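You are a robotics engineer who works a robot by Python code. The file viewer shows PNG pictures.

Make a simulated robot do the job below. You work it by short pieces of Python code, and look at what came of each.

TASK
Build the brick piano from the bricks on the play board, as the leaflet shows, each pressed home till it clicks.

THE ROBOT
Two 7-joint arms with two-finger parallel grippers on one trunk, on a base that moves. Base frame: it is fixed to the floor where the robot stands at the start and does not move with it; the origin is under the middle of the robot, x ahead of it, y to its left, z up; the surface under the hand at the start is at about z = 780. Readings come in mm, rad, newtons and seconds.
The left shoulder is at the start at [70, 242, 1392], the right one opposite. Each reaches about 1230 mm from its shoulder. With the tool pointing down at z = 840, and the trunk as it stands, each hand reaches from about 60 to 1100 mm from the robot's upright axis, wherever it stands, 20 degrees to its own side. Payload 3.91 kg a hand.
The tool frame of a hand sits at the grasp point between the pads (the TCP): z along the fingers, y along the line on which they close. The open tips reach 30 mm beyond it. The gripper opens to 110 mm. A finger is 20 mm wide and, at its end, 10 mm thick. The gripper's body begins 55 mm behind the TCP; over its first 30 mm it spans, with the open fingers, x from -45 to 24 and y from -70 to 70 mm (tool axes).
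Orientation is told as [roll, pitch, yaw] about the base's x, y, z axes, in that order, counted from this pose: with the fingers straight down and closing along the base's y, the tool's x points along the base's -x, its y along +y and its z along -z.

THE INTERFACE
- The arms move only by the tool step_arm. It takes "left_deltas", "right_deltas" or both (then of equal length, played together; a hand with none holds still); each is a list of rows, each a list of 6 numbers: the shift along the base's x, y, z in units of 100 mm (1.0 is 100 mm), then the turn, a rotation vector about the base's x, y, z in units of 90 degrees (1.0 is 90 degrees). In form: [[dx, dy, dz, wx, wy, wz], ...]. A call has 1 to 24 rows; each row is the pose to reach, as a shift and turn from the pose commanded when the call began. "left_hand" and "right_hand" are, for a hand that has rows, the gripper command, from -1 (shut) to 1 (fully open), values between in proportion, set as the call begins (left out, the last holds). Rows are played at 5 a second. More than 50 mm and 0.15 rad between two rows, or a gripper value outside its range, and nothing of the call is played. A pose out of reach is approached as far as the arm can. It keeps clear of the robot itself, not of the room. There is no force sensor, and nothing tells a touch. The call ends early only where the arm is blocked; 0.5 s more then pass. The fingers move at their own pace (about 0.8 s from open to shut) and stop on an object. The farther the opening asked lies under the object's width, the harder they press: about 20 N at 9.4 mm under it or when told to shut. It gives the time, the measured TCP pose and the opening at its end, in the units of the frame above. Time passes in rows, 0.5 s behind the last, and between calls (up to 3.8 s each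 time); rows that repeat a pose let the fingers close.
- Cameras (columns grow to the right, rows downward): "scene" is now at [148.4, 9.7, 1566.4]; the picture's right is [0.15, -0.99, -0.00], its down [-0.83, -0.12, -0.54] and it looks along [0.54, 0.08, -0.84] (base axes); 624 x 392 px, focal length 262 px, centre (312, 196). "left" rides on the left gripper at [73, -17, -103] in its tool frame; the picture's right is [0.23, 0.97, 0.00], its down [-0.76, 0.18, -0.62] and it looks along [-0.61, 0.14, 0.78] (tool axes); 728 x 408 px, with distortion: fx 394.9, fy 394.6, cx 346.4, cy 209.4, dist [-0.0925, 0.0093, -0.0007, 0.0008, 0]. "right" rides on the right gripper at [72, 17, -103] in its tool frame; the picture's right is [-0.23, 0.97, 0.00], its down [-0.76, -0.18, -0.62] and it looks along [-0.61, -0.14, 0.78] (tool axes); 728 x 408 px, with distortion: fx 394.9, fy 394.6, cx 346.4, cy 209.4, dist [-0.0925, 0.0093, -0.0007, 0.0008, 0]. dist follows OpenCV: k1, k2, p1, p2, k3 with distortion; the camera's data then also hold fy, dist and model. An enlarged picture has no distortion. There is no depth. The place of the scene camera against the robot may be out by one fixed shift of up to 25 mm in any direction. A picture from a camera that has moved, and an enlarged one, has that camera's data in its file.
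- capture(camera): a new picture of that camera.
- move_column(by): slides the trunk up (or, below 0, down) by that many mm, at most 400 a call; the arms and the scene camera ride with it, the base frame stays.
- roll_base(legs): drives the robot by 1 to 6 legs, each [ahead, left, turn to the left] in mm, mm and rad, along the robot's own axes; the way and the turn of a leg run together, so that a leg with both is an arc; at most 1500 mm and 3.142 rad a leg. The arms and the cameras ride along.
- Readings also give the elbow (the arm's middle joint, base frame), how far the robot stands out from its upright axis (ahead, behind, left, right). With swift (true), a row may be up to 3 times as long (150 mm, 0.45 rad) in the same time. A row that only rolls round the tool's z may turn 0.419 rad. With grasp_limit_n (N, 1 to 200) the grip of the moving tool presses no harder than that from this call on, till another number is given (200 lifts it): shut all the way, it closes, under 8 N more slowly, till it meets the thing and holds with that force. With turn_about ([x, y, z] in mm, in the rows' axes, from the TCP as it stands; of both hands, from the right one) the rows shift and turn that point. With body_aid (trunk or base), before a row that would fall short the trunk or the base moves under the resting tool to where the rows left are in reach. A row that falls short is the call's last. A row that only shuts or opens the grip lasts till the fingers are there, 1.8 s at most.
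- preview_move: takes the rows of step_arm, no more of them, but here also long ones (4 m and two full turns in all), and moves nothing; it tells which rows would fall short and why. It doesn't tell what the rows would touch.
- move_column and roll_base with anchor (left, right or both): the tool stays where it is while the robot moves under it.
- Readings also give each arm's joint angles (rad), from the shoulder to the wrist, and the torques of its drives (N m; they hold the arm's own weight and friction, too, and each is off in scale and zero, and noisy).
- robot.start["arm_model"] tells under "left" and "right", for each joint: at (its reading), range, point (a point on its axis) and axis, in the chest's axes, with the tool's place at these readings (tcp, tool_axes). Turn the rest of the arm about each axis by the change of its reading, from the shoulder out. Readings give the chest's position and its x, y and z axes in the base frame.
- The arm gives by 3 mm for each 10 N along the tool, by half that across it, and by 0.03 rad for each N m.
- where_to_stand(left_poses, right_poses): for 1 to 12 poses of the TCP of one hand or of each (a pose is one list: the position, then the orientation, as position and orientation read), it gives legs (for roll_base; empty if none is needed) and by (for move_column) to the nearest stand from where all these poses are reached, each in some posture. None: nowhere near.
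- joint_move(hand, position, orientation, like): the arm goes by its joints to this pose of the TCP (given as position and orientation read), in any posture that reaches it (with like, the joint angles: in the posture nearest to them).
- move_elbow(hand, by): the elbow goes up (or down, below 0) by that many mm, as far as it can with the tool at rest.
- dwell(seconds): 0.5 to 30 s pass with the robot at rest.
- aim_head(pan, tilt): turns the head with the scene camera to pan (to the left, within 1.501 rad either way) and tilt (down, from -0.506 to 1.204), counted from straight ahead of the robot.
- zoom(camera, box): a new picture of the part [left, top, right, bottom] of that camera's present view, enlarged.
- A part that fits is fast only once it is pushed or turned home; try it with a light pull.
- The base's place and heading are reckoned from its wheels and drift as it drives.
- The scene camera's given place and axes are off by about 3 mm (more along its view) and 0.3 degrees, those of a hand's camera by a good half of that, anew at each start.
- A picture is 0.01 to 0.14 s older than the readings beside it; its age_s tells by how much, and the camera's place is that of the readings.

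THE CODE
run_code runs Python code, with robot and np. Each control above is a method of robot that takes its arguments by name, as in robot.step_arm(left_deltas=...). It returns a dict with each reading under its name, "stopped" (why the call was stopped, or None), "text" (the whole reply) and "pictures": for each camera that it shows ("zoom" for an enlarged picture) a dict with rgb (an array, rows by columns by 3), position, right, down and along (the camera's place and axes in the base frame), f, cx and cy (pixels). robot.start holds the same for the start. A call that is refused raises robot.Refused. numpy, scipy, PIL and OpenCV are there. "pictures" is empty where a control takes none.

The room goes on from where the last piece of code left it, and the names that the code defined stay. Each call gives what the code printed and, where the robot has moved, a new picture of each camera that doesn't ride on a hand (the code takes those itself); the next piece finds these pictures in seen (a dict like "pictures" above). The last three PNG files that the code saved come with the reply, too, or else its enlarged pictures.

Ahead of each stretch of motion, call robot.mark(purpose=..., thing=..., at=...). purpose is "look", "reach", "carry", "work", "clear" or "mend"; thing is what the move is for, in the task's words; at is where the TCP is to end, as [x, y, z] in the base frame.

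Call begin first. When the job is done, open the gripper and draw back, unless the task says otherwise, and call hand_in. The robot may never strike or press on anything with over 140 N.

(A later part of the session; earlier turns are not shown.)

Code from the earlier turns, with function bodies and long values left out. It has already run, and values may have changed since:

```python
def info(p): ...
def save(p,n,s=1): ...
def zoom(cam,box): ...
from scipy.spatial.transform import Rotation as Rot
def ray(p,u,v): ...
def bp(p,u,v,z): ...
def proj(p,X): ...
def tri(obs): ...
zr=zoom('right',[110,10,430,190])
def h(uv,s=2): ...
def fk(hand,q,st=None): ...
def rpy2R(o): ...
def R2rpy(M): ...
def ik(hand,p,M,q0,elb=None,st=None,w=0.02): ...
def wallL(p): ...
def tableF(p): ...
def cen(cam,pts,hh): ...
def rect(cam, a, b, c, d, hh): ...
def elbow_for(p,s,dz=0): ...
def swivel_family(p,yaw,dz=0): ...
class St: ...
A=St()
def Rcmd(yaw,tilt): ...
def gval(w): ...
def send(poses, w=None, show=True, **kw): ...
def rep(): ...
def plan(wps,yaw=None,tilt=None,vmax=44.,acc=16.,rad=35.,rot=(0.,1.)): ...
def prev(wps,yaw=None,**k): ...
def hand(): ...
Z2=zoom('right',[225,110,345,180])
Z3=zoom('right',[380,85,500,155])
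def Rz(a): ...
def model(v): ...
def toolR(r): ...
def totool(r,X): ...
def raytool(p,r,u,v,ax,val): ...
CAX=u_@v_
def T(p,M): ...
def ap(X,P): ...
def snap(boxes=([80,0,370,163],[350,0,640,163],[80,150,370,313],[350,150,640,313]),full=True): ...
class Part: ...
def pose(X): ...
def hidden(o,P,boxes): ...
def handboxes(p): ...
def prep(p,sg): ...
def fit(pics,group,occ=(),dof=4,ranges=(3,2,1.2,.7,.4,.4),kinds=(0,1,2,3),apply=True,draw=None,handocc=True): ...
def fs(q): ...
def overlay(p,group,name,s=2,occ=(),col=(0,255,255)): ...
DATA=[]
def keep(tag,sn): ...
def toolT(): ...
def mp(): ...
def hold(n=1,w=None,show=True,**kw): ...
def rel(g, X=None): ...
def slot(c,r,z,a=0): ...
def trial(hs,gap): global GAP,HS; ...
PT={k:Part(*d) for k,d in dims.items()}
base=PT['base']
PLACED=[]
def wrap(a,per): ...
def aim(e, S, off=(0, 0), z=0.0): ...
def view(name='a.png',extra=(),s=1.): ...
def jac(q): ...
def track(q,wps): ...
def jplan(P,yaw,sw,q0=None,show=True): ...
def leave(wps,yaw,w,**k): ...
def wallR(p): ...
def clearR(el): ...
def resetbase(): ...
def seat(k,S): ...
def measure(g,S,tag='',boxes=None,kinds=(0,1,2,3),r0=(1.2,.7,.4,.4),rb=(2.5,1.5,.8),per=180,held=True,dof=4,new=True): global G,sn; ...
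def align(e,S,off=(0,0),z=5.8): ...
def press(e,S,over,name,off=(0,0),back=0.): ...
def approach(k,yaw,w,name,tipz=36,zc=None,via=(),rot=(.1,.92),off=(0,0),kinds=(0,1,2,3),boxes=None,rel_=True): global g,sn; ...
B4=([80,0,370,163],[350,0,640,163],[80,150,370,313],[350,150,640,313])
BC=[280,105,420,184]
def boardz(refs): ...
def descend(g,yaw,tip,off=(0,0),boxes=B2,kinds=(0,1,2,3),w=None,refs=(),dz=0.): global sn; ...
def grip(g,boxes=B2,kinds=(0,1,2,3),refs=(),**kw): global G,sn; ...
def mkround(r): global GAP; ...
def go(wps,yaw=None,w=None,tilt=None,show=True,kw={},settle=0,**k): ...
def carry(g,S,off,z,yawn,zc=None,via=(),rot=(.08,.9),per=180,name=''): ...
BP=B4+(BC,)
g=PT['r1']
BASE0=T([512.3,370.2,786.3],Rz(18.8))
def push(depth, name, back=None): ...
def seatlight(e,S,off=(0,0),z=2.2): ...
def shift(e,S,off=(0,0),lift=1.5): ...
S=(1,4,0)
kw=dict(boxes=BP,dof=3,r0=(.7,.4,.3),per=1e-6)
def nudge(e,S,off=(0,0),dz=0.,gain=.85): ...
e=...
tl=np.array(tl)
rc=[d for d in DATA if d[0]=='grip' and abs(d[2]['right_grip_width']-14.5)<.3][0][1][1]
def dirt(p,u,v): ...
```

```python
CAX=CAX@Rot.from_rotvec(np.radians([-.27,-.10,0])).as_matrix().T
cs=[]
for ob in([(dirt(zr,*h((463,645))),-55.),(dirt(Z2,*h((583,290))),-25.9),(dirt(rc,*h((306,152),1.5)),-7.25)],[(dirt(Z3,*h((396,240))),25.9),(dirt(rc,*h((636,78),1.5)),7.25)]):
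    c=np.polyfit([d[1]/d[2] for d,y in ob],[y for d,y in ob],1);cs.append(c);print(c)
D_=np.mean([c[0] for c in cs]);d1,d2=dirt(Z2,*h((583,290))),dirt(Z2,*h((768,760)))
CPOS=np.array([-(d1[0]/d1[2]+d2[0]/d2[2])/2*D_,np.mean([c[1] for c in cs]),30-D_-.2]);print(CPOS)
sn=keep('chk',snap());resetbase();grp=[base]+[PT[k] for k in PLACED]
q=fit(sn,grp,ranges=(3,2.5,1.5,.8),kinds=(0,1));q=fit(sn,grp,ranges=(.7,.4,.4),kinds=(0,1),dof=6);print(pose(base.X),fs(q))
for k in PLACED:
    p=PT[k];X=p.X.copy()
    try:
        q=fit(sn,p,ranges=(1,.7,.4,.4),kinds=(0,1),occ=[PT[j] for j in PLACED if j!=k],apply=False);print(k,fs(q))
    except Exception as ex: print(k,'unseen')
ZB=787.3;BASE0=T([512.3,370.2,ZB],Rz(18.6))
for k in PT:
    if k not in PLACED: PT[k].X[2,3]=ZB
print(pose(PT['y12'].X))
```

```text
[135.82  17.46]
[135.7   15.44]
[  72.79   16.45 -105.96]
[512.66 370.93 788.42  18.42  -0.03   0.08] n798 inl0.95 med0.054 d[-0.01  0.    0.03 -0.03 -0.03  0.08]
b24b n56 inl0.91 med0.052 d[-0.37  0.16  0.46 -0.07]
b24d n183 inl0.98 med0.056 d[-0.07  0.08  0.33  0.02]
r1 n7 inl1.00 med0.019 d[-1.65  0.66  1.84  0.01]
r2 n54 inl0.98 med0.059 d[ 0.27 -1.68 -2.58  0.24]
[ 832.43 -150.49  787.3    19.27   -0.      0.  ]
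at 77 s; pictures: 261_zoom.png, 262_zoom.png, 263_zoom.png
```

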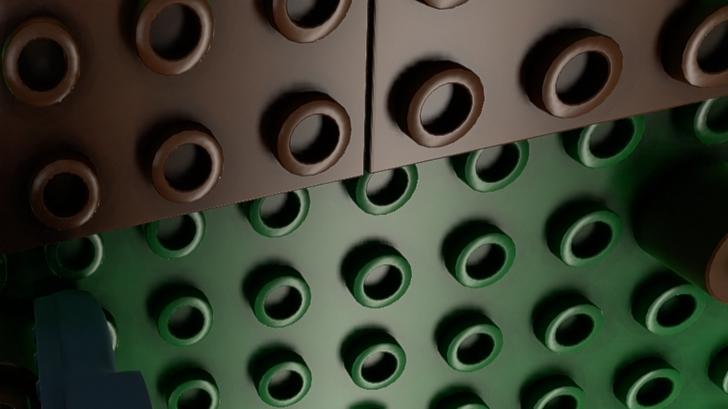

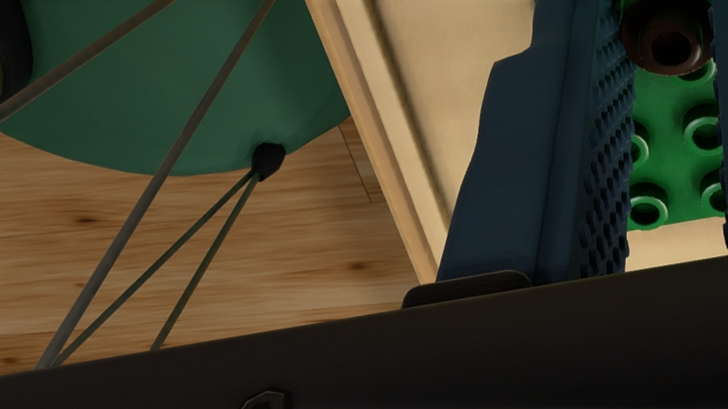

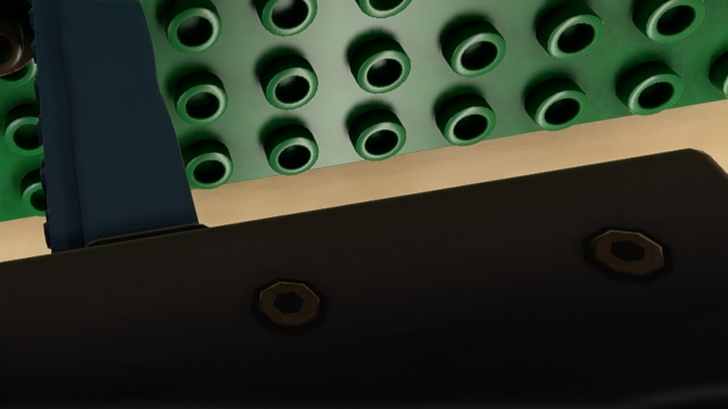

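```python
resetbase()
robot.mark(purpose='clear',thing='second brown round leg',at=list(mp()))
approach('y12',-70.7,44,'yellow tile',boxes=B4+(BC,),off=(0,-5),tipz=30,via=[(700,40)])
print(boardz(('w24b',)))
```

```text
18 rows every row is in reach
t82.3 cmd [ 835.58 -156.21  845.8 ] -70.7 meas-cmd [-1.88  1.51  3.  ] ori [ -0.06   0.29 -70.53] w 43.5 elb [ 500. -503. 1190.] q [ 1.12  0.57 -1.55  1.42 -1.92  1.3  -1.02]
 pre [ 832.59 -150.06  787.3    20.59] n144 inl0.99 med0.047 d[0.16 0.42 1.32]
   ref w24b [ 766.1  -172.42  788.88  -23.45] n190 inl0.98 med0.045 d[-0.38  2.03  1.58 -0.34]
788.8814959298201
at 82 s; pictures: scene, a.png
```

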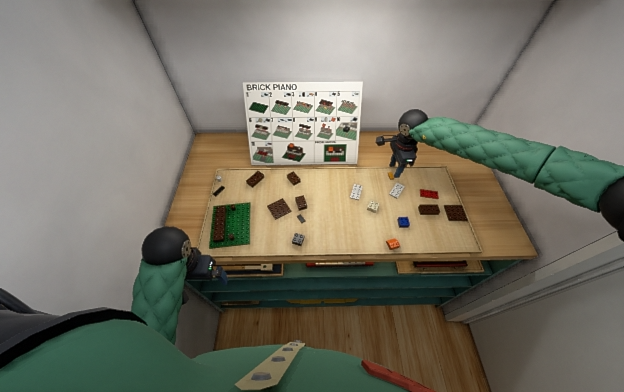

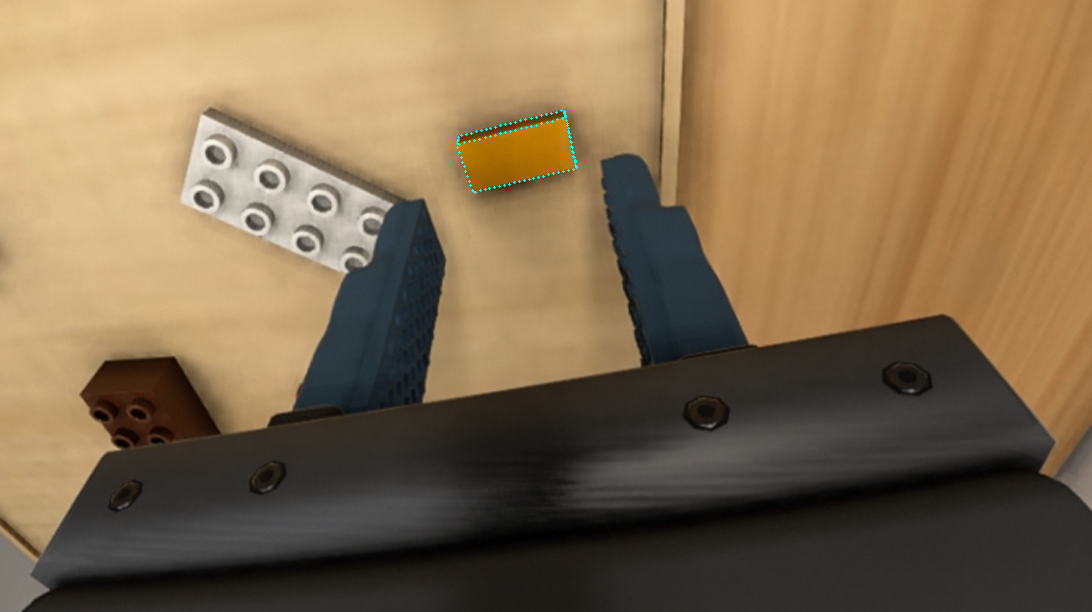

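```python
g.X[2,3]=788.6;q=fit(sn,g,ranges=(1.2,.7,.4),dof=3);print(pose(g.X),fs(fit(sn,g,ranges=(.7,.4,.3),apply=False)))
BT=([60,60,350,223],[250,90,450,203])
q=descend(g,pose(g.X)[3]-90,3.5,off=(0,-5),boxes=BT,w=40,refs=('w24b',))
print('free',fs(fit(sn,g,ranges=(.7,.4,.3),apply=False)))
overlay(sn[1],[g],'a.png',1.5)
```

```text
[ 832.51 -149.49  788.6    20.58   -0.      0.  ] n135 inl0.99 med0.032 d[ 0.05 -0.27 -0.62  0.09]
t84.0 cmd [ 836.14 -155.68  819.1 ] -69.59 meas-cmd [-1.14  0.58  1.8 ] ori [ -0.17  -0.06 -69.56] w 39.5 elb [ 497. -495. 1178.] q [ 1.1   0.55 -1.56  1.37 -1.93  1.27 -1.05]
   ref w24b [ 766.27 -172.31  787.11  -23.55] n176 inl0.95 med0.047 d[ 0.18  0.12 -0.19 -0.1 ]
 at [ 832.75 -149.29  787.11   20.44] n142 inl0.99 med0.053 d[ 0.24  0.2  -0.13] rel [  6.26  -0.02  -3.79 -90.    -0.17  -0.06]
free n137 inl1.00 med0.052 d[ 0.02 -0.21 -0.39 -0.02]
at 84 s; pictures: scene, a.png
```

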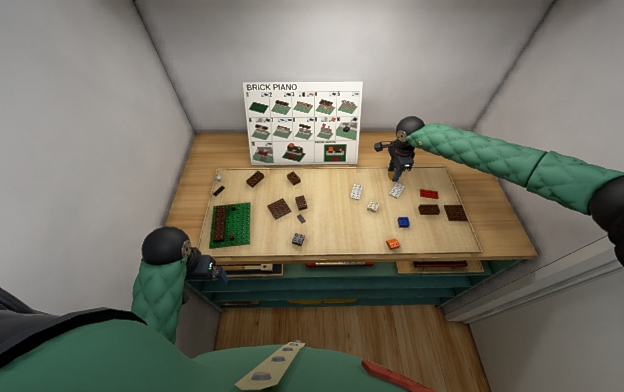

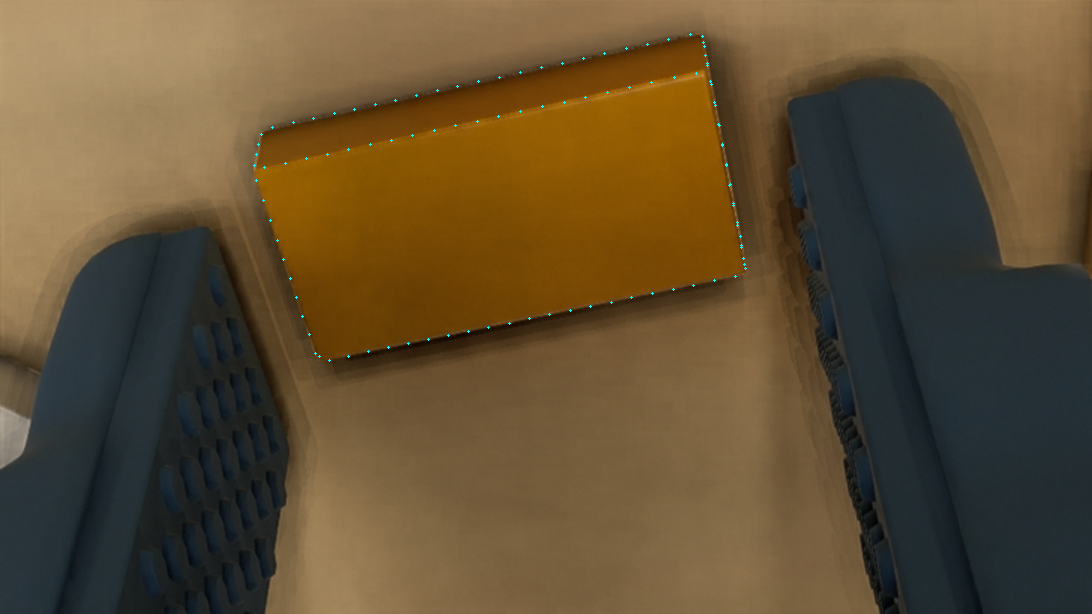

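```python
grip(g,boxes=BT,refs=('w24b',))
overlay(sn[1],[g],'b.png',1.)
S=(4.5,3,0)
if A.last['right_grip_width']>27:
    carry(g,S,(0,-4),9,-71,name='yellow tile',via=[(700,40)])
    BP=B4+([250,90,450,203],)
    kw=dict(boxes=BP,dof=3,r0=(.7,.4,.3))
    e=measure(g,S,'pre',**kw);overlay(sn[4],[g,base],'a.png',1.5,occ=[PT[k] for k in PLACED])
```

```text
t84.6 cmd [ 836.14 -155.68  819.1 ] -69.59 meas-cmd [-0.04  1.68  2.2 ] ori [ -0.17  -0.06 -69.56] w 31.1 elb [ 497. -495. 1178.] q [ 1.1   0.55 -1.56  1.37 -1.93  1.27 -1.05]
   ref w24b [ 766.44 -170.76  787.16  -23.57] n207 inl0.94 med0.057 d[ 0.17  1.55 -0.14 -0.02]
   free fit n98 inl1.00 med0.053 d[ 0.01 -0.08 -0.16  0.03]
 grip [ 833.72 -147.95  787.16   20.51] n108 inl1.00 med0.068 d[-0.11  0.25  0.07] rel [  6.53   0.02  -4.14 -89.93  -0.     0.  ]
19 rows every row is in reach
t89.5 cmd [514.2  366.57 834.34] -71.5 meas-cmd [-0.6   0.83  1.86] ori [  0.    -0.11 -71.39] w 31.0 elb [ 510. -132. 1091.] q [ 0.98 -0.14 -1.67  1.44 -2.16  1.49 -0.26]
 part n157 inl0.94 med0.030 d[ 0.1  -0.04 -0.18] rel [  6.47  -0.06  -4.14 -90.11   0.     0.  ]
 base n1241 inl0.91 med0.050 d[ 0.02 -0.02 -0.01 -0.02 -0.08  0.01] [512.46 371.5  787.18  18.39]
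 ERR [-0.19 -5.85  8.49  0.13 -0.04 -0.04]
at 89 s; pictures: scene, b.png, a.png
```

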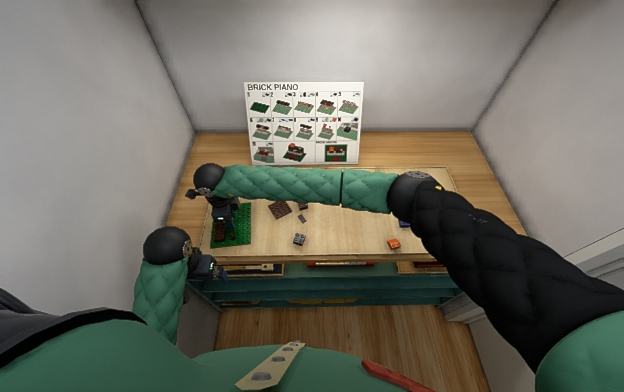

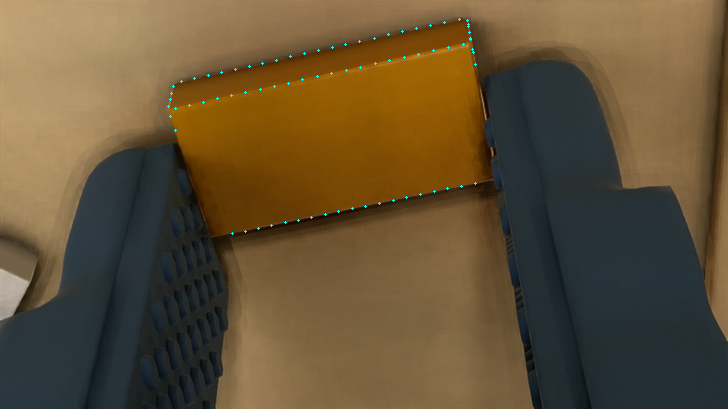

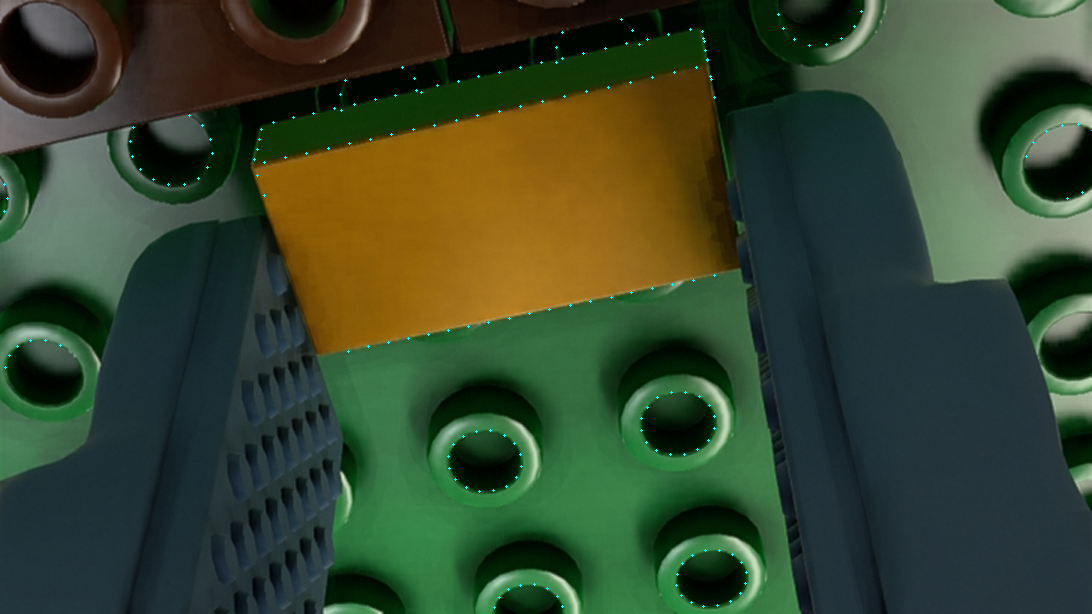

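```python
def seatlight(e,S,off=(0,0),z=2.3):
    zm=min(e[2],6.4);p,y=aim(e,S,off,zm);p2,_=aim(e,S,off,z)
    n=1 if np.linalg.norm(p-A.p)<4 else 2
    rows=[(A.p+(p-A.p)*t,A.yaw+(y-A.yaw)*t,A.tilt) for t in([1.] if n==1 else [.65,1.])]
    send(rows+[(p-[0,0,.6],y,A.tilt),(p2,y,A.tilt)])
def vz(i=4,s=1.): overlay(sn[i],[g,base],'a.png',s,occ=[PT[k] for k in PLACED if PT[k] is not g])
seatlight(e,S,(0,-.1))
e=measure(g,S,'seat',**kw);vz()
```

```text
t90.6 cmd [512.56 372.07 828.15] -71.63 meas-cmd [-0.06  1.73  3.95] ori [  0.06  -0.11 -71.85] w 31.0 elb [ 505. -126. 1090.] q [ 0.97 -0.15 -1.68  1.42 -2.16  1.48 -0.26]
 part n44 inl1.00 med0.015 d[-0.01  0.02 -0.08] rel [  6.48  -0.06  -4.14 -90.19   0.     0.  ]
 base n1280 inl0.92 med0.057 d[ 0.01 -0.03 -0.01  0.02 -0.03 -0.11] [512.98 372.8  788.99  18.3 ]
 ERR [-0.01 -0.47  2.57 -0.36 -0.05  0.04]
at 91 s; pictures: scene, a.png
```

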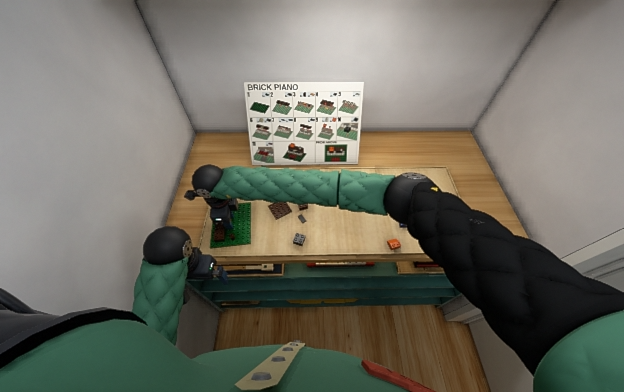

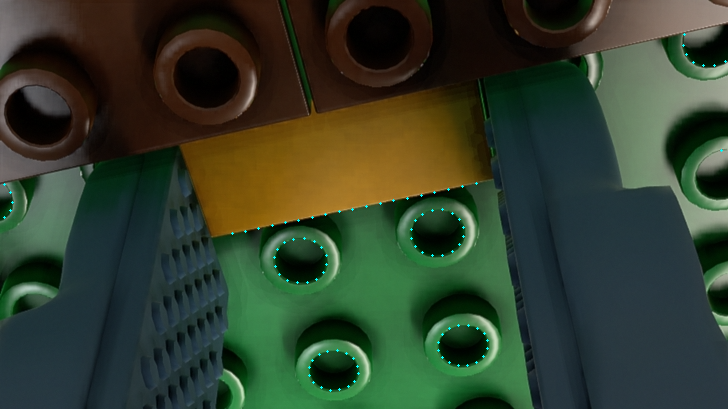

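```python
push(9.,'yellow tile',back=4.)
e=measure(g,S,'pressed',**kw);vz()
print('tips above plate',(np.linalg.inv(slot(*S))@toolT()@[0,0,30,1])[:3])
```

```text
t91.7 cmd [512.56 372.07 824.15] -71.63 meas-cmd [0.24 0.43 5.75] ori [  0.06  -0.06 -71.85] w 31.0 elb [ 504. -125. 1087.] q [ 0.97 -0.15 -1.68  1.42 -2.16  1.48 -0.26]
 part n47 inl1.00 med0.015 d[ 0.   -0.01 -0.  ] rel [  6.48  -0.07  -4.14 -90.2    0.     0.  ]
 base n1281 inl0.91 med0.057 d[ 0.01 -0.02 -0.    0.02 -0.03 -0.1 ] [513.28 371.55 789.24  18.28]
 ERR [-0.03 -0.49  0.13 -0.35  0.    0.03]
tips above plate [-0.11 -6.97  4.27]
at 92 s; pictures: scene, a.png
```

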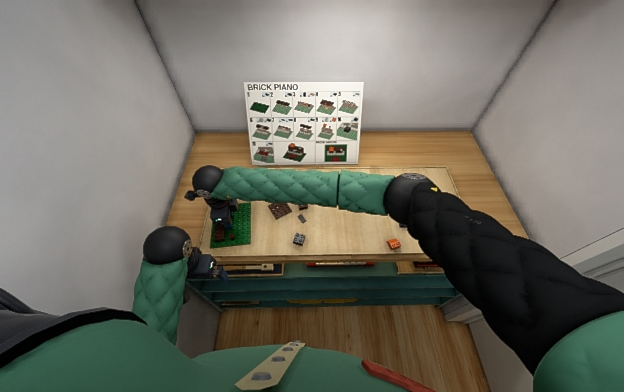

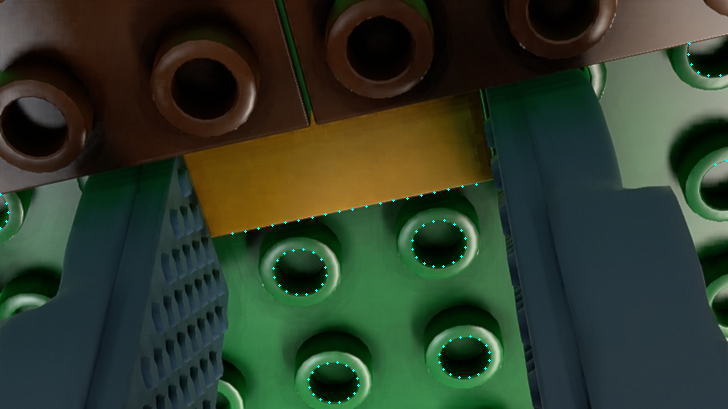

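```python
def tips(S): return (np.linalg.inv(slot(*S))@toolT()@[0,0,30,1])[:3]
def basefit(tag,boxes=B4,occ=()):
    global sn
    sn=keep(tag,snap(boxes));resetbase();grp=[base]+[PT[k] for k in PLACED]
    fit(sn,grp,occ=occ,ranges=(2.5,1.5,.8),kinds=(0,1));b4=pose(base.X);q=fit(sn,grp,occ=occ,ranges=(.7,.4,.4),kinds=(0,1),dof=6)
    print(' base',fs(q),b4[:4])
def thumb(S,name,wopen,top,over,at=(0,0),load=0.,clear=3.5):
    # let go, rise over the part's top, shut the fingers and press with their tips
    t=tips(S);M=slot(*S)[:3,:3];z0=A.p[2]+load-t[2]      # command at which the tips are level with the slot's floor
    xy=A.p+M@[at[0]-t[0],at[1]-t[1],0]
    robot.mark(purpose='work',thing=name,at=[float(x) for x in ap(slot(*S),[at[0],at[1],top+30])])
    P=lambda z,q=xy:(np.array([q[0],q[1],z0+z]),A.yaw,A.tilt)
    send([(A.p.copy(),A.yaw,A.tilt),P((top+clear+t[2])/2+1,A.p),P(top+clear)],wopen,show=False)
    n=int(np.ceil((clear+over)/4.5))
    send([P(top+clear)]+[P(z) for z in np.linspace(top+clear,top-over,n+1)[1:]]+[P(top-over)],0)
    return z0
z0=thumb(S,'yellow tile',38,6.4,7.5,at=(0,-5),load=3.,clear=4.5)
basefit('thumb',BP,occ=[g]);print('tips',tips(S))
g.X=slot(*S);vz()
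```

```text
t95.3 cmd [512.04 373.97 821.78] -71.63 meas-cmd [-1.14  2.33  9.42] ori [  0.06  -0.06 -71.79] w 0.0 elb [ 503. -123. 1089.] q [ 0.97 -0.15 -1.68  1.41 -2.16  1.48 -0.26]
 base n1402 inl0.93 med0.055 d[-0.   -0.04 -0.    0.05 -0.08 -0.15] [511.62 372.88 788.49  18.28]
tips [ 0.47 -4.54  6.31]
at 95 s; pictures: scene, a.png
```

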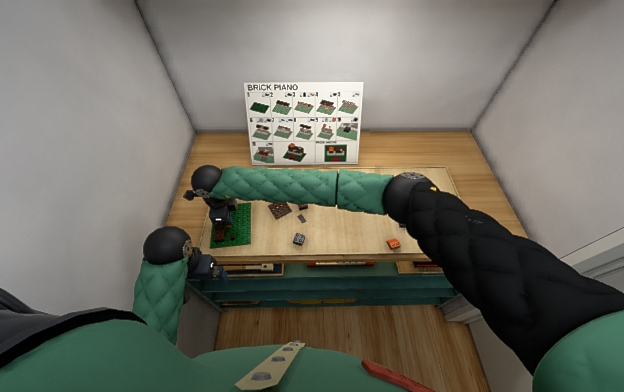

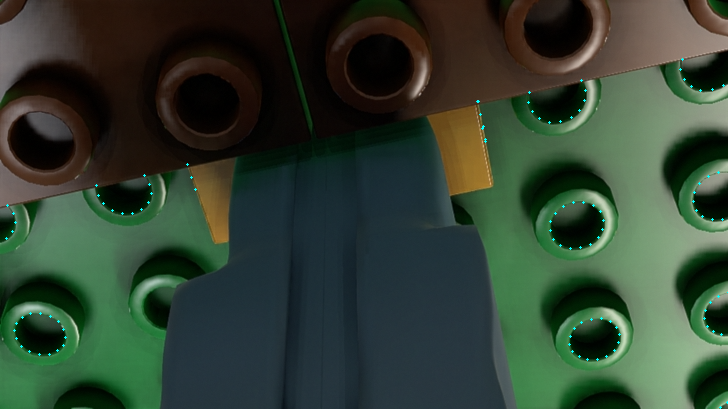

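```python
seat('y12',S)
BASE0=T([512.5,372.,788.],Rz(18.3));ZB=787.8
for k in PT:
    if k not in PLACED: PT[k].X[2,3]=ZB
def approach(k,yaw,w,name,tipz=36,zc=None,via=(),rot=(.1,.92),off=(0,0),kinds=(0,1,2,3),boxes=None,rel_=True,lift=None):
    global g,sn
    g=PT[k];P=ap(g.X,[off[0],off[1],0]);end=np.array([P[0],P[1],ZB+30+tipz])-[-1.,1,2.5]
    robot.mark(purpose='reach',thing=name,at=[float(P[0]),float(P[1]),ZB+35.])
    if lift is not None: go([[A.p[0],A.p[1],A.p[2]+lift]],show=False);rel_=False
    zc=max(A.p[2]+45,end[2]+15) if zc is None else zc
    wps=[[A.p[0],A.p[1],zc]]+[[v[0],v[1],zc] for v in via]+[[end[0],end[1],zc],end]
    prev(wps,yaw,rot=rot,rad=28)
    (leave if rel_ else go)(wps,yaw,w,rot=rot,rad=28)
    sn=keep('pre '+k,snap() if boxes is None else snap(boxes))
    try:
        q=fit(sn,g,ranges=(4,3,2,1.2,.7,.4,.4),kinds=kinds,dof=3 if g.kind in('round','tile') else 4);print(' pre',pose(g.X)[:4],fs(q))
    except Exception as ex: print('fit failed',ex)
    overlay(sn[-1],[g],'a.png',1.)
approach('p44a',-47,78,'brown 4x4 plate',tipz=30,zc=866,lift=30)
```

```text
7 rows every row is in reach
t98.1 cmd [604.96 228.61 845.3 ] -47.0 meas-cmd [-2.86  0.59  2.5 ] ori [ -0.06   0.06 -47.15] w 78.2 elb [ 548. -261. 1138.] q [ 1.09  0.1  -1.69  1.57 -2.06  1.42 -0.78]
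 pre [603.78 228.78 787.56  42.8 ] n455 inl0.91 med0.053 d[-0.18 -0.83 -0.24 -0.31]
at 98 s; pictures: scene, a.png
```

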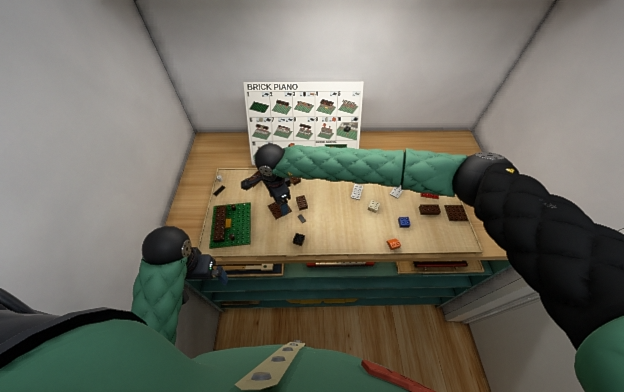

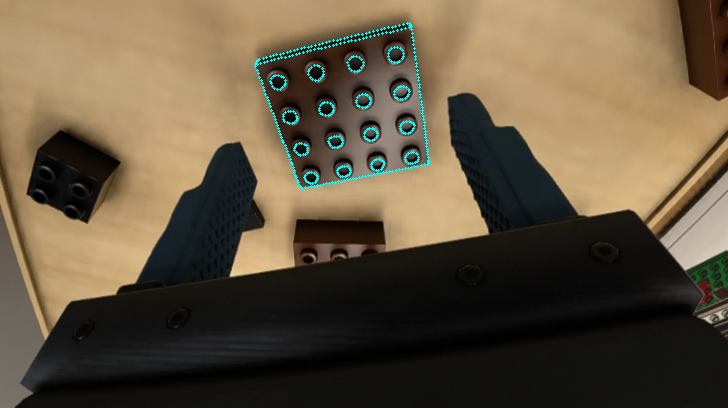

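```python
q=descend(g,pose(g.X)[3]-90,2.6,boxes=B4,w=None)
if q['n']>200 and np.abs(q['d'][:3]).max()<3 and -4<pose(rel(g))[2]<-.6:
    grip(g,boxes=B4)
    S=(6.5,2.5,19.2);kw=dict(per=90)
    carry(g,S,(0,0),9.5,18,per=90,name='brown 4x4 plate',zc=885)
    e=measure(g,S,'pre',**kw)
view(extra=[base])
```

```text
t99.1 cmd [606.63 228.2  817.66] -47.04 meas-cmd [-1.83  0.3   0.94] ori [ -0.06   0.06 -47.21] w 78.2 elb [ 540. -258. 1122.] q [ 1.06  0.1  -1.71  1.53 -2.08  1.38 -0.8 ]
 at [604.2  229.31 786.81  42.77] n465 inl0.95 med0.041 d[ 0.42  0.53 -0.76 -0.03] rel [  0.97  -0.14  -1.79 -90.02  -0.06   0.06]
t100.2 cmd [606.63 228.2  817.66] -47.04 meas-cmd [-1.93  1.    2.64] ori [ -0.06   0.06 -47.15] w 63.0 elb [ 542. -256. 1126.] q [ 1.07  0.09 -1.71  1.53 -2.08  1.38 -0.8 ]
 grip [603.76 230.12 787.95  42.79] n441 inl0.96 med0.045 d[-0.24  0.21 -0.56 -0.05] rel [  1.29   0.03  -2.35 -90.05  -0.    -0.  ]
13 rows every row is in reach
t103.1 cmd [540.09 396.41 852.95] 18.47 meas-cmd [-0.29  0.99  2.85] ori [-0.06 -0.23 18.28] w 63.0 elb [ 546.  -89. 1176.] q [ 1.16 -0.22 -1.82  1.35 -1.94  1.34 -1.79]
 part n448 inl0.98 med0.060 d[-0.1  -0.07  0.05 -0.05] rel [  1.4    0.07  -2.3  -90.1    0.    -0.  ]
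 base n389 inl0.92 med0.055 d[ 0.01 -0.01  0.03 -0.    0.07  0.02] [511.68 372.17 788.13  18.23]
 ERR [ 1.32 -0.87  9.71 -0.05 -0.14 -0.23]
at 103 s; pictures: scene, a.png
```

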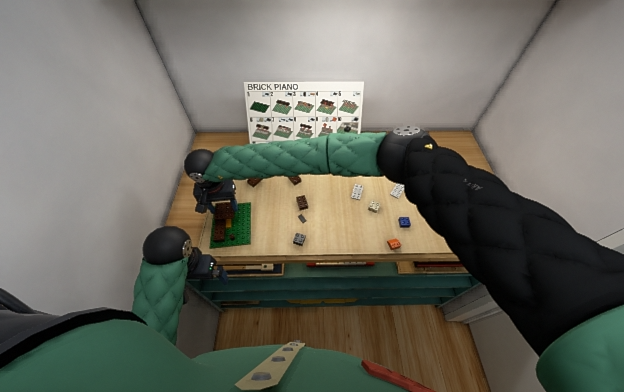

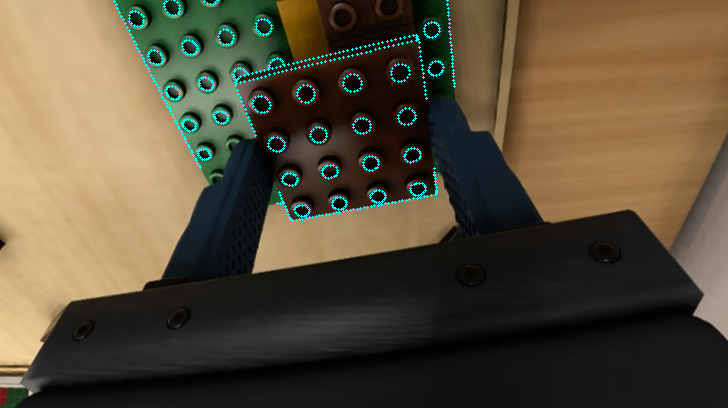

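```python
def settle_on(S,off=(0,0),tol=.45,zt=3.65,n=3):
    global e
    seatlight(e,S,off);e=measure(g,S,'seat',**kw)
    for i in range(n):
        if np.abs(e[:2]-off).max()<tol and abs(e[3])<.6 and e[2]<zt: return True
        if i==n-1: return False
        nudge(e,S,off,dz=-.5);e=measure(g,S,'nudge',**kw)
ok=settle_on(S);print(ok);view()
```

```text
t103.9 cmd [538.56 396.84 845.55] 18.52 meas-cmd [-2.56  0.56  4.05] ori [-0.06 -0.23 18.28] w 63.0 elb [ 543.  -88. 1176.] q [ 1.16 -0.22 -1.83  1.35 -1.95  1.33 -1.79]
 part n448 inl0.94 med0.060 d[-0.13 -0.02  0.2  -0.03] rel [  1.54   0.05  -2.1  -90.13   0.    -0.  ]
 base n389 inl0.97 med0.054 d[ 0.03 -0.03 -0.05  0.02  0.08 -0.12] [510.24 371.82 787.63  18.28]
 ERR [-0.87  0.17  4.22 -0.16 -0.1  -0.09]
t104.4 cmd [539.3  396.94 845.05] 18.65 meas-cmd [-3.3   0.26  4.55] ori [-0.06 -0.34 18.33] w 63.0 elb [ 543.  -90. 1175.] q [ 1.16 -0.22 -1.83  1.35 -1.95  1.33 -1.79]
 part n444 inl0.95 med0.063 d[ 0.    0.   -0.01  0.01] rel [  1.53   0.05  -2.11 -90.12   0.    -0.  ]
 base n375 inl0.98 med0.051 d[ 0.02 -0.01 -0.02  0.01  0.05 -0.11] [510.21 371.76 787.78  18.31]
 ERR [-0.82 -0.02  4.04 -0.11 -0.07 -0.23]
t104.9 cmd [539.96 397.17 844.55] 18.75 meas-cmd [-3.36  2.23  5.15] ori [ 0.06  0.23 18.85] w 63.0 elb [ 542.  -91. 1174.] q [ 1.16 -0.22 -1.83  1.34 -1.94  1.33 -1.81]
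 part n431 inl0.95 med0.072 d[-0.01 -0.01  0.09 -0.01] rel [  1.55   0.06  -2.02 -90.13   0.    -0.  ]
 base n387 inl0.95 med0.052 d[ 0.01 -0.02  0.04  0.    0.12  0.06] [509.9  373.47 788.61  18.69]
 ERR [-0.09  0.07  3.41  0.03 -0.07  0.21]
True
at 105 s; pictures: scene, a.png
```

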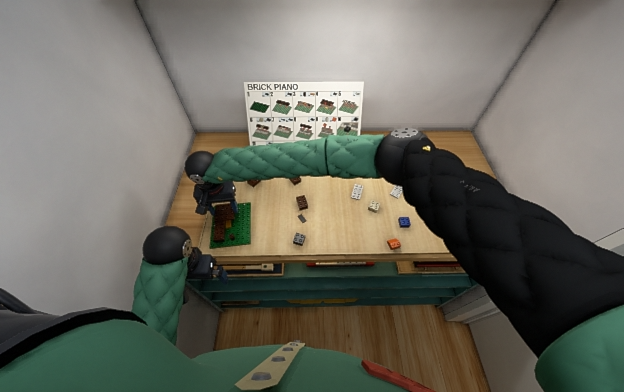

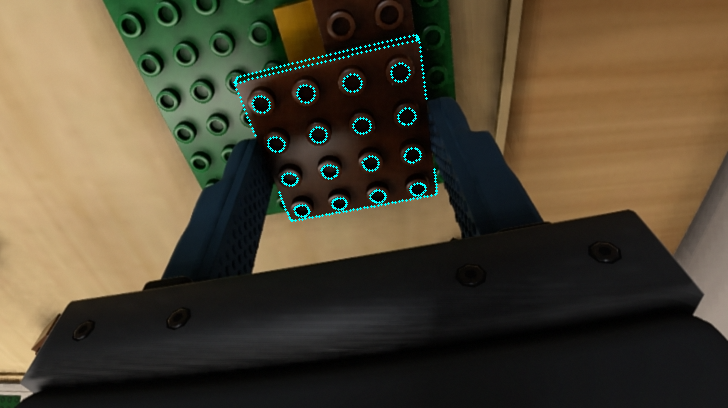

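```python
push(13,'brown 4x4 plate',back=3.5)
e=measure(g,S,'pressed',per=90,r0=(2.5,1.5,.7,.4,.4),dof=6);view()
```

```text
t106.6 cmd [539.96 397.17 841.05] 18.75 meas-cmd [-1.76  0.93  2.45] ori [-0.06  0.23 18.91] w 63.0 elb [ 541.  -88. 1174.] q [ 1.15 -0.22 -1.84  1.33 -1.94  1.33 -1.81]
 part n187 inl0.68 med0.098 d[-2.19  0.04  3.15  0.6   0.6   8.97] rel [  3.62  -0.69   1.11 -89.76  -3.42  -8.28]
 base n465 inl0.93 med0.063 d[ 0.12 -0.04 -0.25 -0.07 -0.21 -0.2 ] [510.79 371.77 791.63  18.77]
 ERR [-1.38  0.76 -2.34  0.42  3.58  8.64]
at 107 s; pictures: scene, a.png
```

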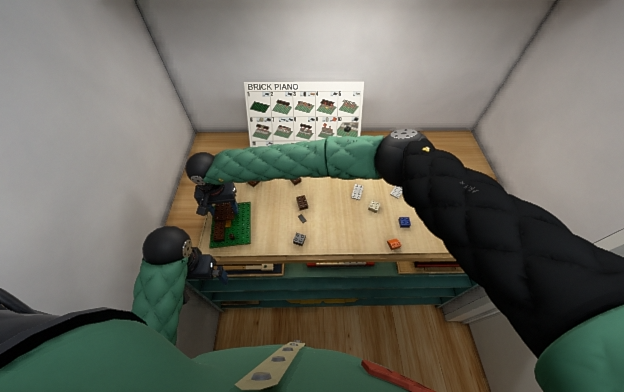

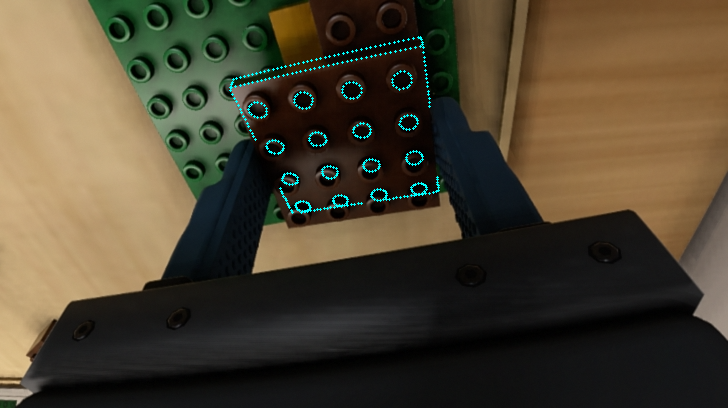

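```python
def check(g,S,per=180,kinds=(0,1,2,3),dof=6,z=.5):
    # fits a part that lies in the model, starting from its slot (the model must have been fitted)
    g.X=slot(*S)@T([0,0,z],np.eye(3));occ=[PT[k] for k in PLACED if PT[k] is not g]
    q=fit(sn,g,occ=occ,ranges=(2,1.2,.7),kinds=kinds,dof=4);q=fit(sn,g,occ=occ,ranges=(.7,.4,.4),kinds=kinds,dof=dof)
    e=pose(np.linalg.inv(slot(*S))@g.X);e[3]=wrap(e[3],per);print(' check',fs(q),'ERR',e,'rel',pose(rel(g)));return e
e=check(g,S,90);view();print(pose(base.X))
```

```text
check n436 inl0.95 med0.063 d[-0.24  0.37  0.36  0.94  3.03  0.61] ERR [ 0.23  0.12  1.36  0.02  3.07 -0.36] rel [  2.04  -0.06   4.83 179.81  -2.86   0.72]
[510.9  371.74 791.38  18.7   -0.21  -0.2 ]
at 107 s; pictures: a.png
```

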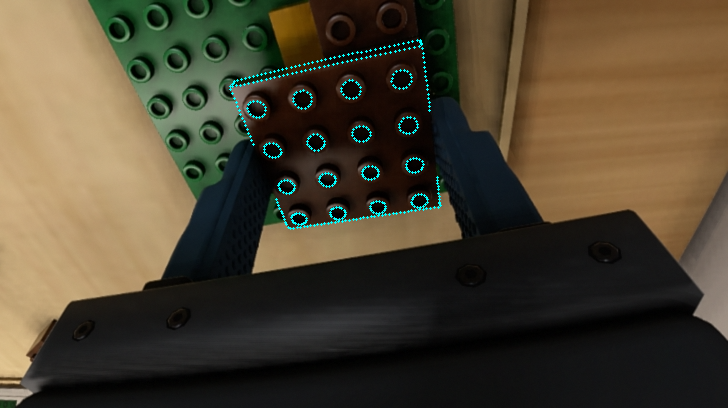

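```python
robot.mark(purpose='work',thing='brown 4x4 plate',at=[float(x) for x in mp()-[0,0,3.3]])
send([(A.p-[0,0,3.5],A.yaw,A.tilt)],show=False)
basefit('down',occ=[g]);e=check(g,S,90);print(tips(S))
z0=thumb(S,'brown 4x4 plate',72,10.8,16,at=(0,15),load=0.3,clear=6.5)
basefit('thumb',occ=[g]);print('tips',tips(S));e=check(g,S,90);view()
```

```text
base n387 inl0.98 med0.064 d[-0.03 -0.01  0.02  0.02 -0.02  0.05] [511.39 372.6  788.23  18.71]
 check n421 inl0.96 med0.059 d[-0.2   0.41  0.18  0.89  2.94  0.68] ERR [ 0.27  0.1   1.36 -0.03  3.01 -0.28] rel [  2.05  -0.06   4.86 179.79  -2.83   0.57]
[ 2.3   0.07 -3.51]
t110.9 cmd [532.99 410.58 836.16] 18.75 meas-cmd [-1.59  2.02 18.24] ori [-0.17 -0.11 18.91] w 0.0 elb [ 535.  -71. 1173.] q [ 1.15 -0.25 -1.82  1.31 -1.95  1.34 -1.81]
 base n633 inl0.97 med0.047 d[-0.01  0.01  0.01 -0.02 -0.05  0.01] [510.79 373.02 788.21  18.76]
tips [ 0.28 14.73 10.62]
 check n229 inl0.90 med0.077 d[-0.04  0.03  0.14 -0.01  0.21 -0.  ] ERR [ 0.07  0.11  0.14 -0.    0.19 -0.07] rel [  0.28  14.6  -10.51 179.83  -0.32  -0.07]
at 111 s; pictures: scene, a.png
```

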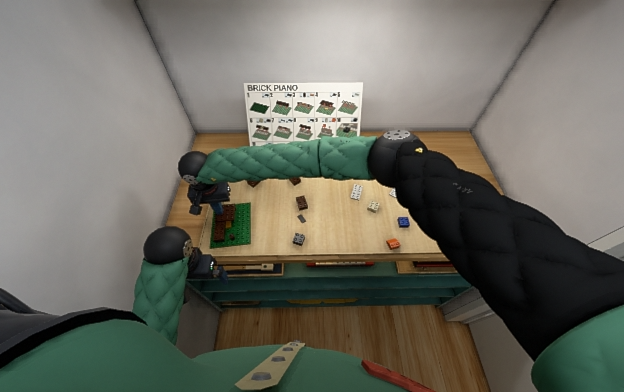

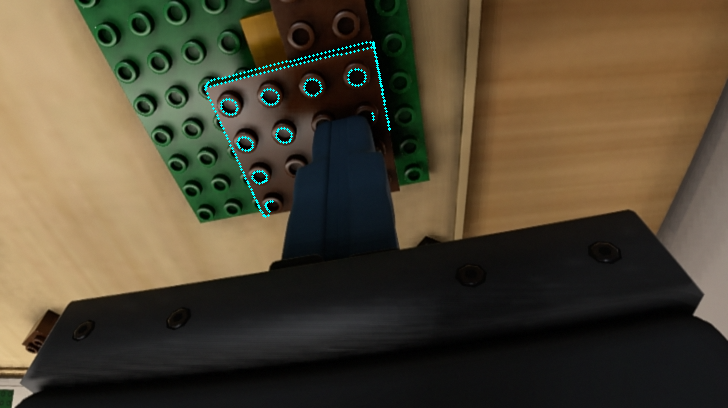

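```python
seat('p44a',S);BASE0=T([511.3,372.6,788.1],Rz(18.6))
print(pose(PT['p44b'].X))
q=track(A.last['right_joint angles'],[([533,410,890],18),([650,-100,890],-45)]);print(clearR(fk('right',q)[2][3]))
q=track(q,[([709,-372,850],-78)]);print(clearR(fk('right',q)[2][3]))
```

```text
[ 708.72 -375.27  787.8    11.68   -0.      0.  ]
[533. 410. 890.] 18 [ 1.19 -0.24 -1.79  1.37 -1.92  1.39 -1.77] [ 546.  -76. 1190.] wall 682.0
[ 650. -100.  890.] -45 [ 1.18  0.68 -1.7   1.91 -1.99  1.34 -1.05] [ 480. -552. 1219.] wall 230.0
120
[ 709. -372.  850.] -78 [ 1.12  1.   -1.64  1.74 -1.91  1.18 -0.97] [ 360. -677. 1249.] wall 133.0
133
at 111 s; pictures: none, as the robot has not moved
```

```python
robot.mark(purpose='reach',thing='second brown 4x4 plate',at=[709,-372,820])
go([[A.p[0],A.p[1],890],[610,60,890]],-30,rot=(.15,1.))
r=robot.move_elbow(hand='right',by=-220);A.last=r;rep()
q=track(r['right_joint angles'],[([709,-372,850],-78)]);print(clearR(fk('right',q)[2][3]))
```

```text
t113.9 cmd [610.  60. 890.] -30.0 meas-cmd [0.5 1.4 1.3] ori [  0.11   0.   -30.08] w 0.0 elb [ 541. -424. 1194.] q [ 1.18  0.41 -1.73  1.85 -2.01  1.38 -1.1 ]
t116.2 cmd [610.  60. 890.] -30.0 meas-cmd [1.4 0.1 2.8] ori [ -0.23  -0.11 -30.02] w 0.0 elb [ 385. -375.  971.] q [ 0.61  0.3  -1.04  1.85 -2.44  1.86 -1.47]
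[ 709. -372.  850.] -78 [ 0.4   0.76 -0.58  1.74 -2.3   1.66 -1.24] [ 256. -600. 1030.] wall 230.0
230
at 116 s; pictures: scene
```

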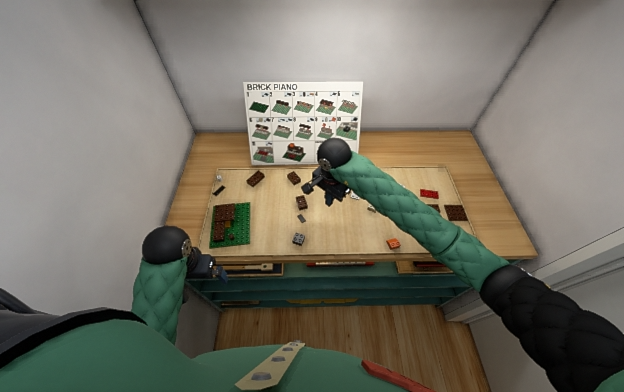

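```python
PT['p44b'].X[:2,3]=[708.5,-371.5]
approach('p44b',-78.3,78,'second brown 4x4 plate',tipz=30,zc=A.p[2]-.01,rel_=False,rot=(0,.9))
q=descend(g,pose(g.X)[3]-90,2.8,boxes=B4)
if q['n']>200 and np.abs(q['d'][:3]).max()<3 and -4<pose(rel(g))[2]<-.6: grip(g,boxes=B4)
view('b.png')
```

```text
14 rows every row is in reach
t120.1 cmd [ 709.5 -372.5  845.3] -78.3 meas-cmd [-2.3 -0.1  3. ] ori [ -0.23   0.06 -78.21] w 77.6 elb [ 287. -637. 1091.] q [ 0.55  0.87 -0.84  1.72 -2.17  1.52 -1.14]
 pre [ 708.17 -372.47  787.6    11.02] n491 inl0.98 med0.057 d[-0.33 -0.97 -0.2  -0.66]
t121.0 cmd [ 710.47 -372.37  817.4 ] -79.07 meas-cmd [-2.47  0.37  2.7 ] ori [ -0.4    0.17 -78.9 ] w 77.6 elb [ 285. -631. 1084.] q [ 0.54  0.85 -0.86  1.68 -2.19  1.48 -1.15]
 at [ 707.93 -372.1   787.57   10.93] n494 inl0.92 med0.057 d[-0.25  0.37 -0.03 -0.1 ] rel [ -0.19  -0.14  -2.52 -90.18  -0.4    0.17]
t122.1 cmd [ 710.47 -372.37  817.4 ] -79.07 meas-cmd [-2.47  0.67  3.1 ] ori [  0.23   0.11 -79.18] w 62.8 elb [ 283. -634. 1080.] q [ 0.54  0.86 -0.86  1.68 -2.19  1.47 -1.14]
 grip [ 708.15 -371.61  787.92   11.36] n447 inl0.86 med0.071 d[-0.    0.19 -0.06  0.54] rel [ -0.    -0.03  -2.58 -89.46   0.    -0.  ]
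at 122 s; pictures: scene, a.png, b.png
```

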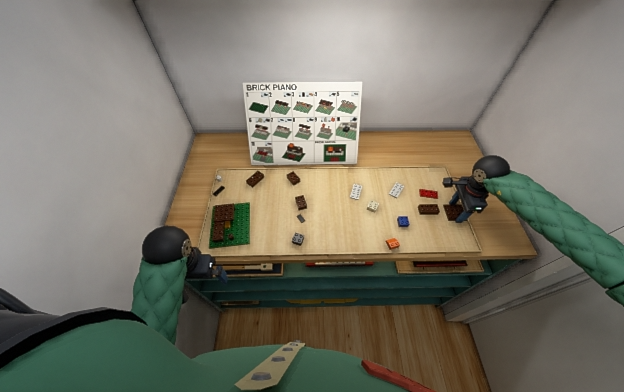

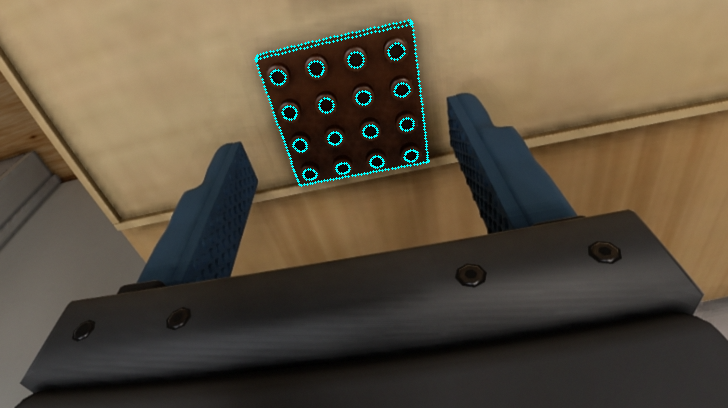

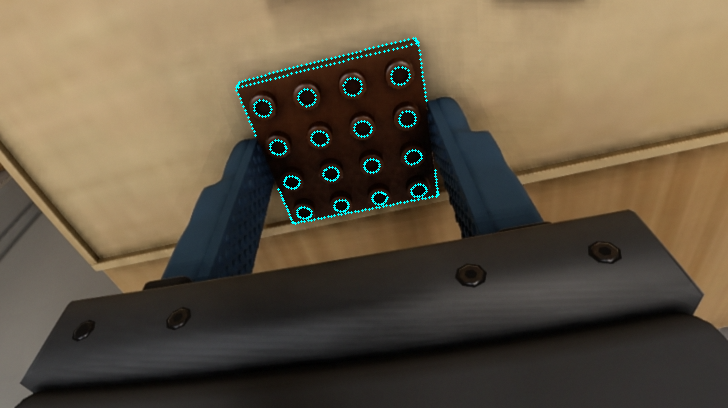

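```python
def settle_on(S,first=(0,0),off=(0,0),tol=.45,zt=3.65,n=4):
    global e
    seatlight(e,S,first);e=measure(g,S,'seat',**kw)
    for i in range(n):
        if np.abs(e[:2]-off).max()<tol and abs(e[3])<.6 and e[2]<zt: return True
        if i==n-1 or np.abs(e[:2]-off).max()>3 or e[2]>5.6: return False
        nudge(e,S,off,dz=-.3 if i==0 else 0,gain=1.1 if i==0 else .9);e=measure(g,S,'nudge',**kw)
S=(2.5,2.5,19.2);kw=dict(per=90)
carry(g,S,(-3.5,0),9.5,-161,per=90,name='second brown 4x4 plate',zc=885)
e=measure(g,S,'pre',**kw)
ok=settle_on(S,first=(-.6,0));print(ok);view(extra=[base])
```

```text
23 rows every row is in reach
t128.0 cmd [473.44 375.27 853.28] -161.83 meas-cmd [-2.64  0.43  1.22] ori [   0.06   -0.06 -161.69] w 62.8 elb [ 451. -130. 1022.] q [ 0.79 -0.15 -1.51  1.51 -2.36  1.68  1.27]
 part n448 inl0.92 med0.073 d[-0.07 -0.02 -0.16 -0.11] rel [ -0.08  -0.02  -2.74 -89.57   0.    -0.  ]
 base n406 inl0.97 med0.056 d[-0.01 -0.01 -0.12  0.   -0.14 -0.03] [510.98 372.26 786.78  18.69]
 ERR [-5.06  0.01  9.52  0.05  0.09  0.04]
t129.2 cmd [477.67 376.68 846.06] -161.88 meas-cmd [-0.87 -0.38  3.64] ori [   0.06   -0.06 -161.69] w 62.8 elb [ 447. -127. 1022.] q [ 0.79 -0.15 -1.51  1.49 -2.36  1.66  1.26]
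 part n393 inl0.99 med0.073 d[0.17 0.03 0.23 0.05] rel [  0.09  -0.05  -2.51 -89.52   0.    -0.  ]
 base n375 inl0.96 med0.047 d[-0.04 -0.04 -0.21  0.   -0.25 -0.  ] [512.32 371.35 788.34  18.79]
 ERR [ 0.03 -0.05  3.49 -0.    0.19 -0.02]
True
at 129 s; pictures: scene, a.png
```

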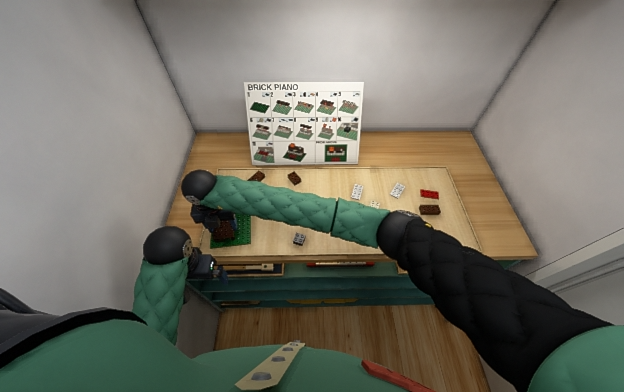

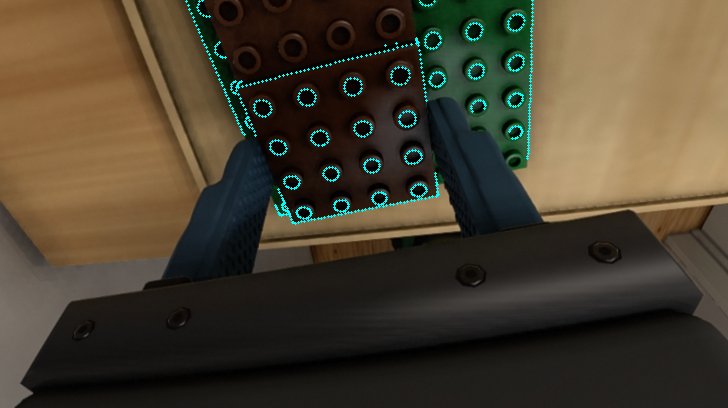

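```python
z0=thumb(S,'second brown 4x4 plate',72,10.8,16,at=(-2.5,11.5),load=1.,clear=7)
basefit('thumb',occ=[g]);print('tips',tips(S));e=check(g,S,90);view()
```

```text
t133.1 cmd [471.66 386.79 835.86] -161.88 meas-cmd [-0.76 -0.39 19.24] ori [   0.11   -0.11 -161.86] w 0.1 elb [ 447. -111. 1026.] q [ 0.79 -0.17 -1.51  1.47 -2.36  1.67  1.26]
 base n487 inl0.98 med0.038 d[-0.05 -0.03 -0.25  0.02 -0.19  0.03] [512.19 372.09 788.99  18.79]
tips [-2.54 10.7  10.78]
 check n218 inl0.96 med0.040 d[ 0.04  0.05  0.14 -0.08  0.38  0.04] ERR [ 0.17  0.07  0.42 -0.05  0.37 -0.09] rel [  2.84 -10.61 -10.35   0.62   0.31  -0.11]
at 133 s; pictures: scene, a.png
```

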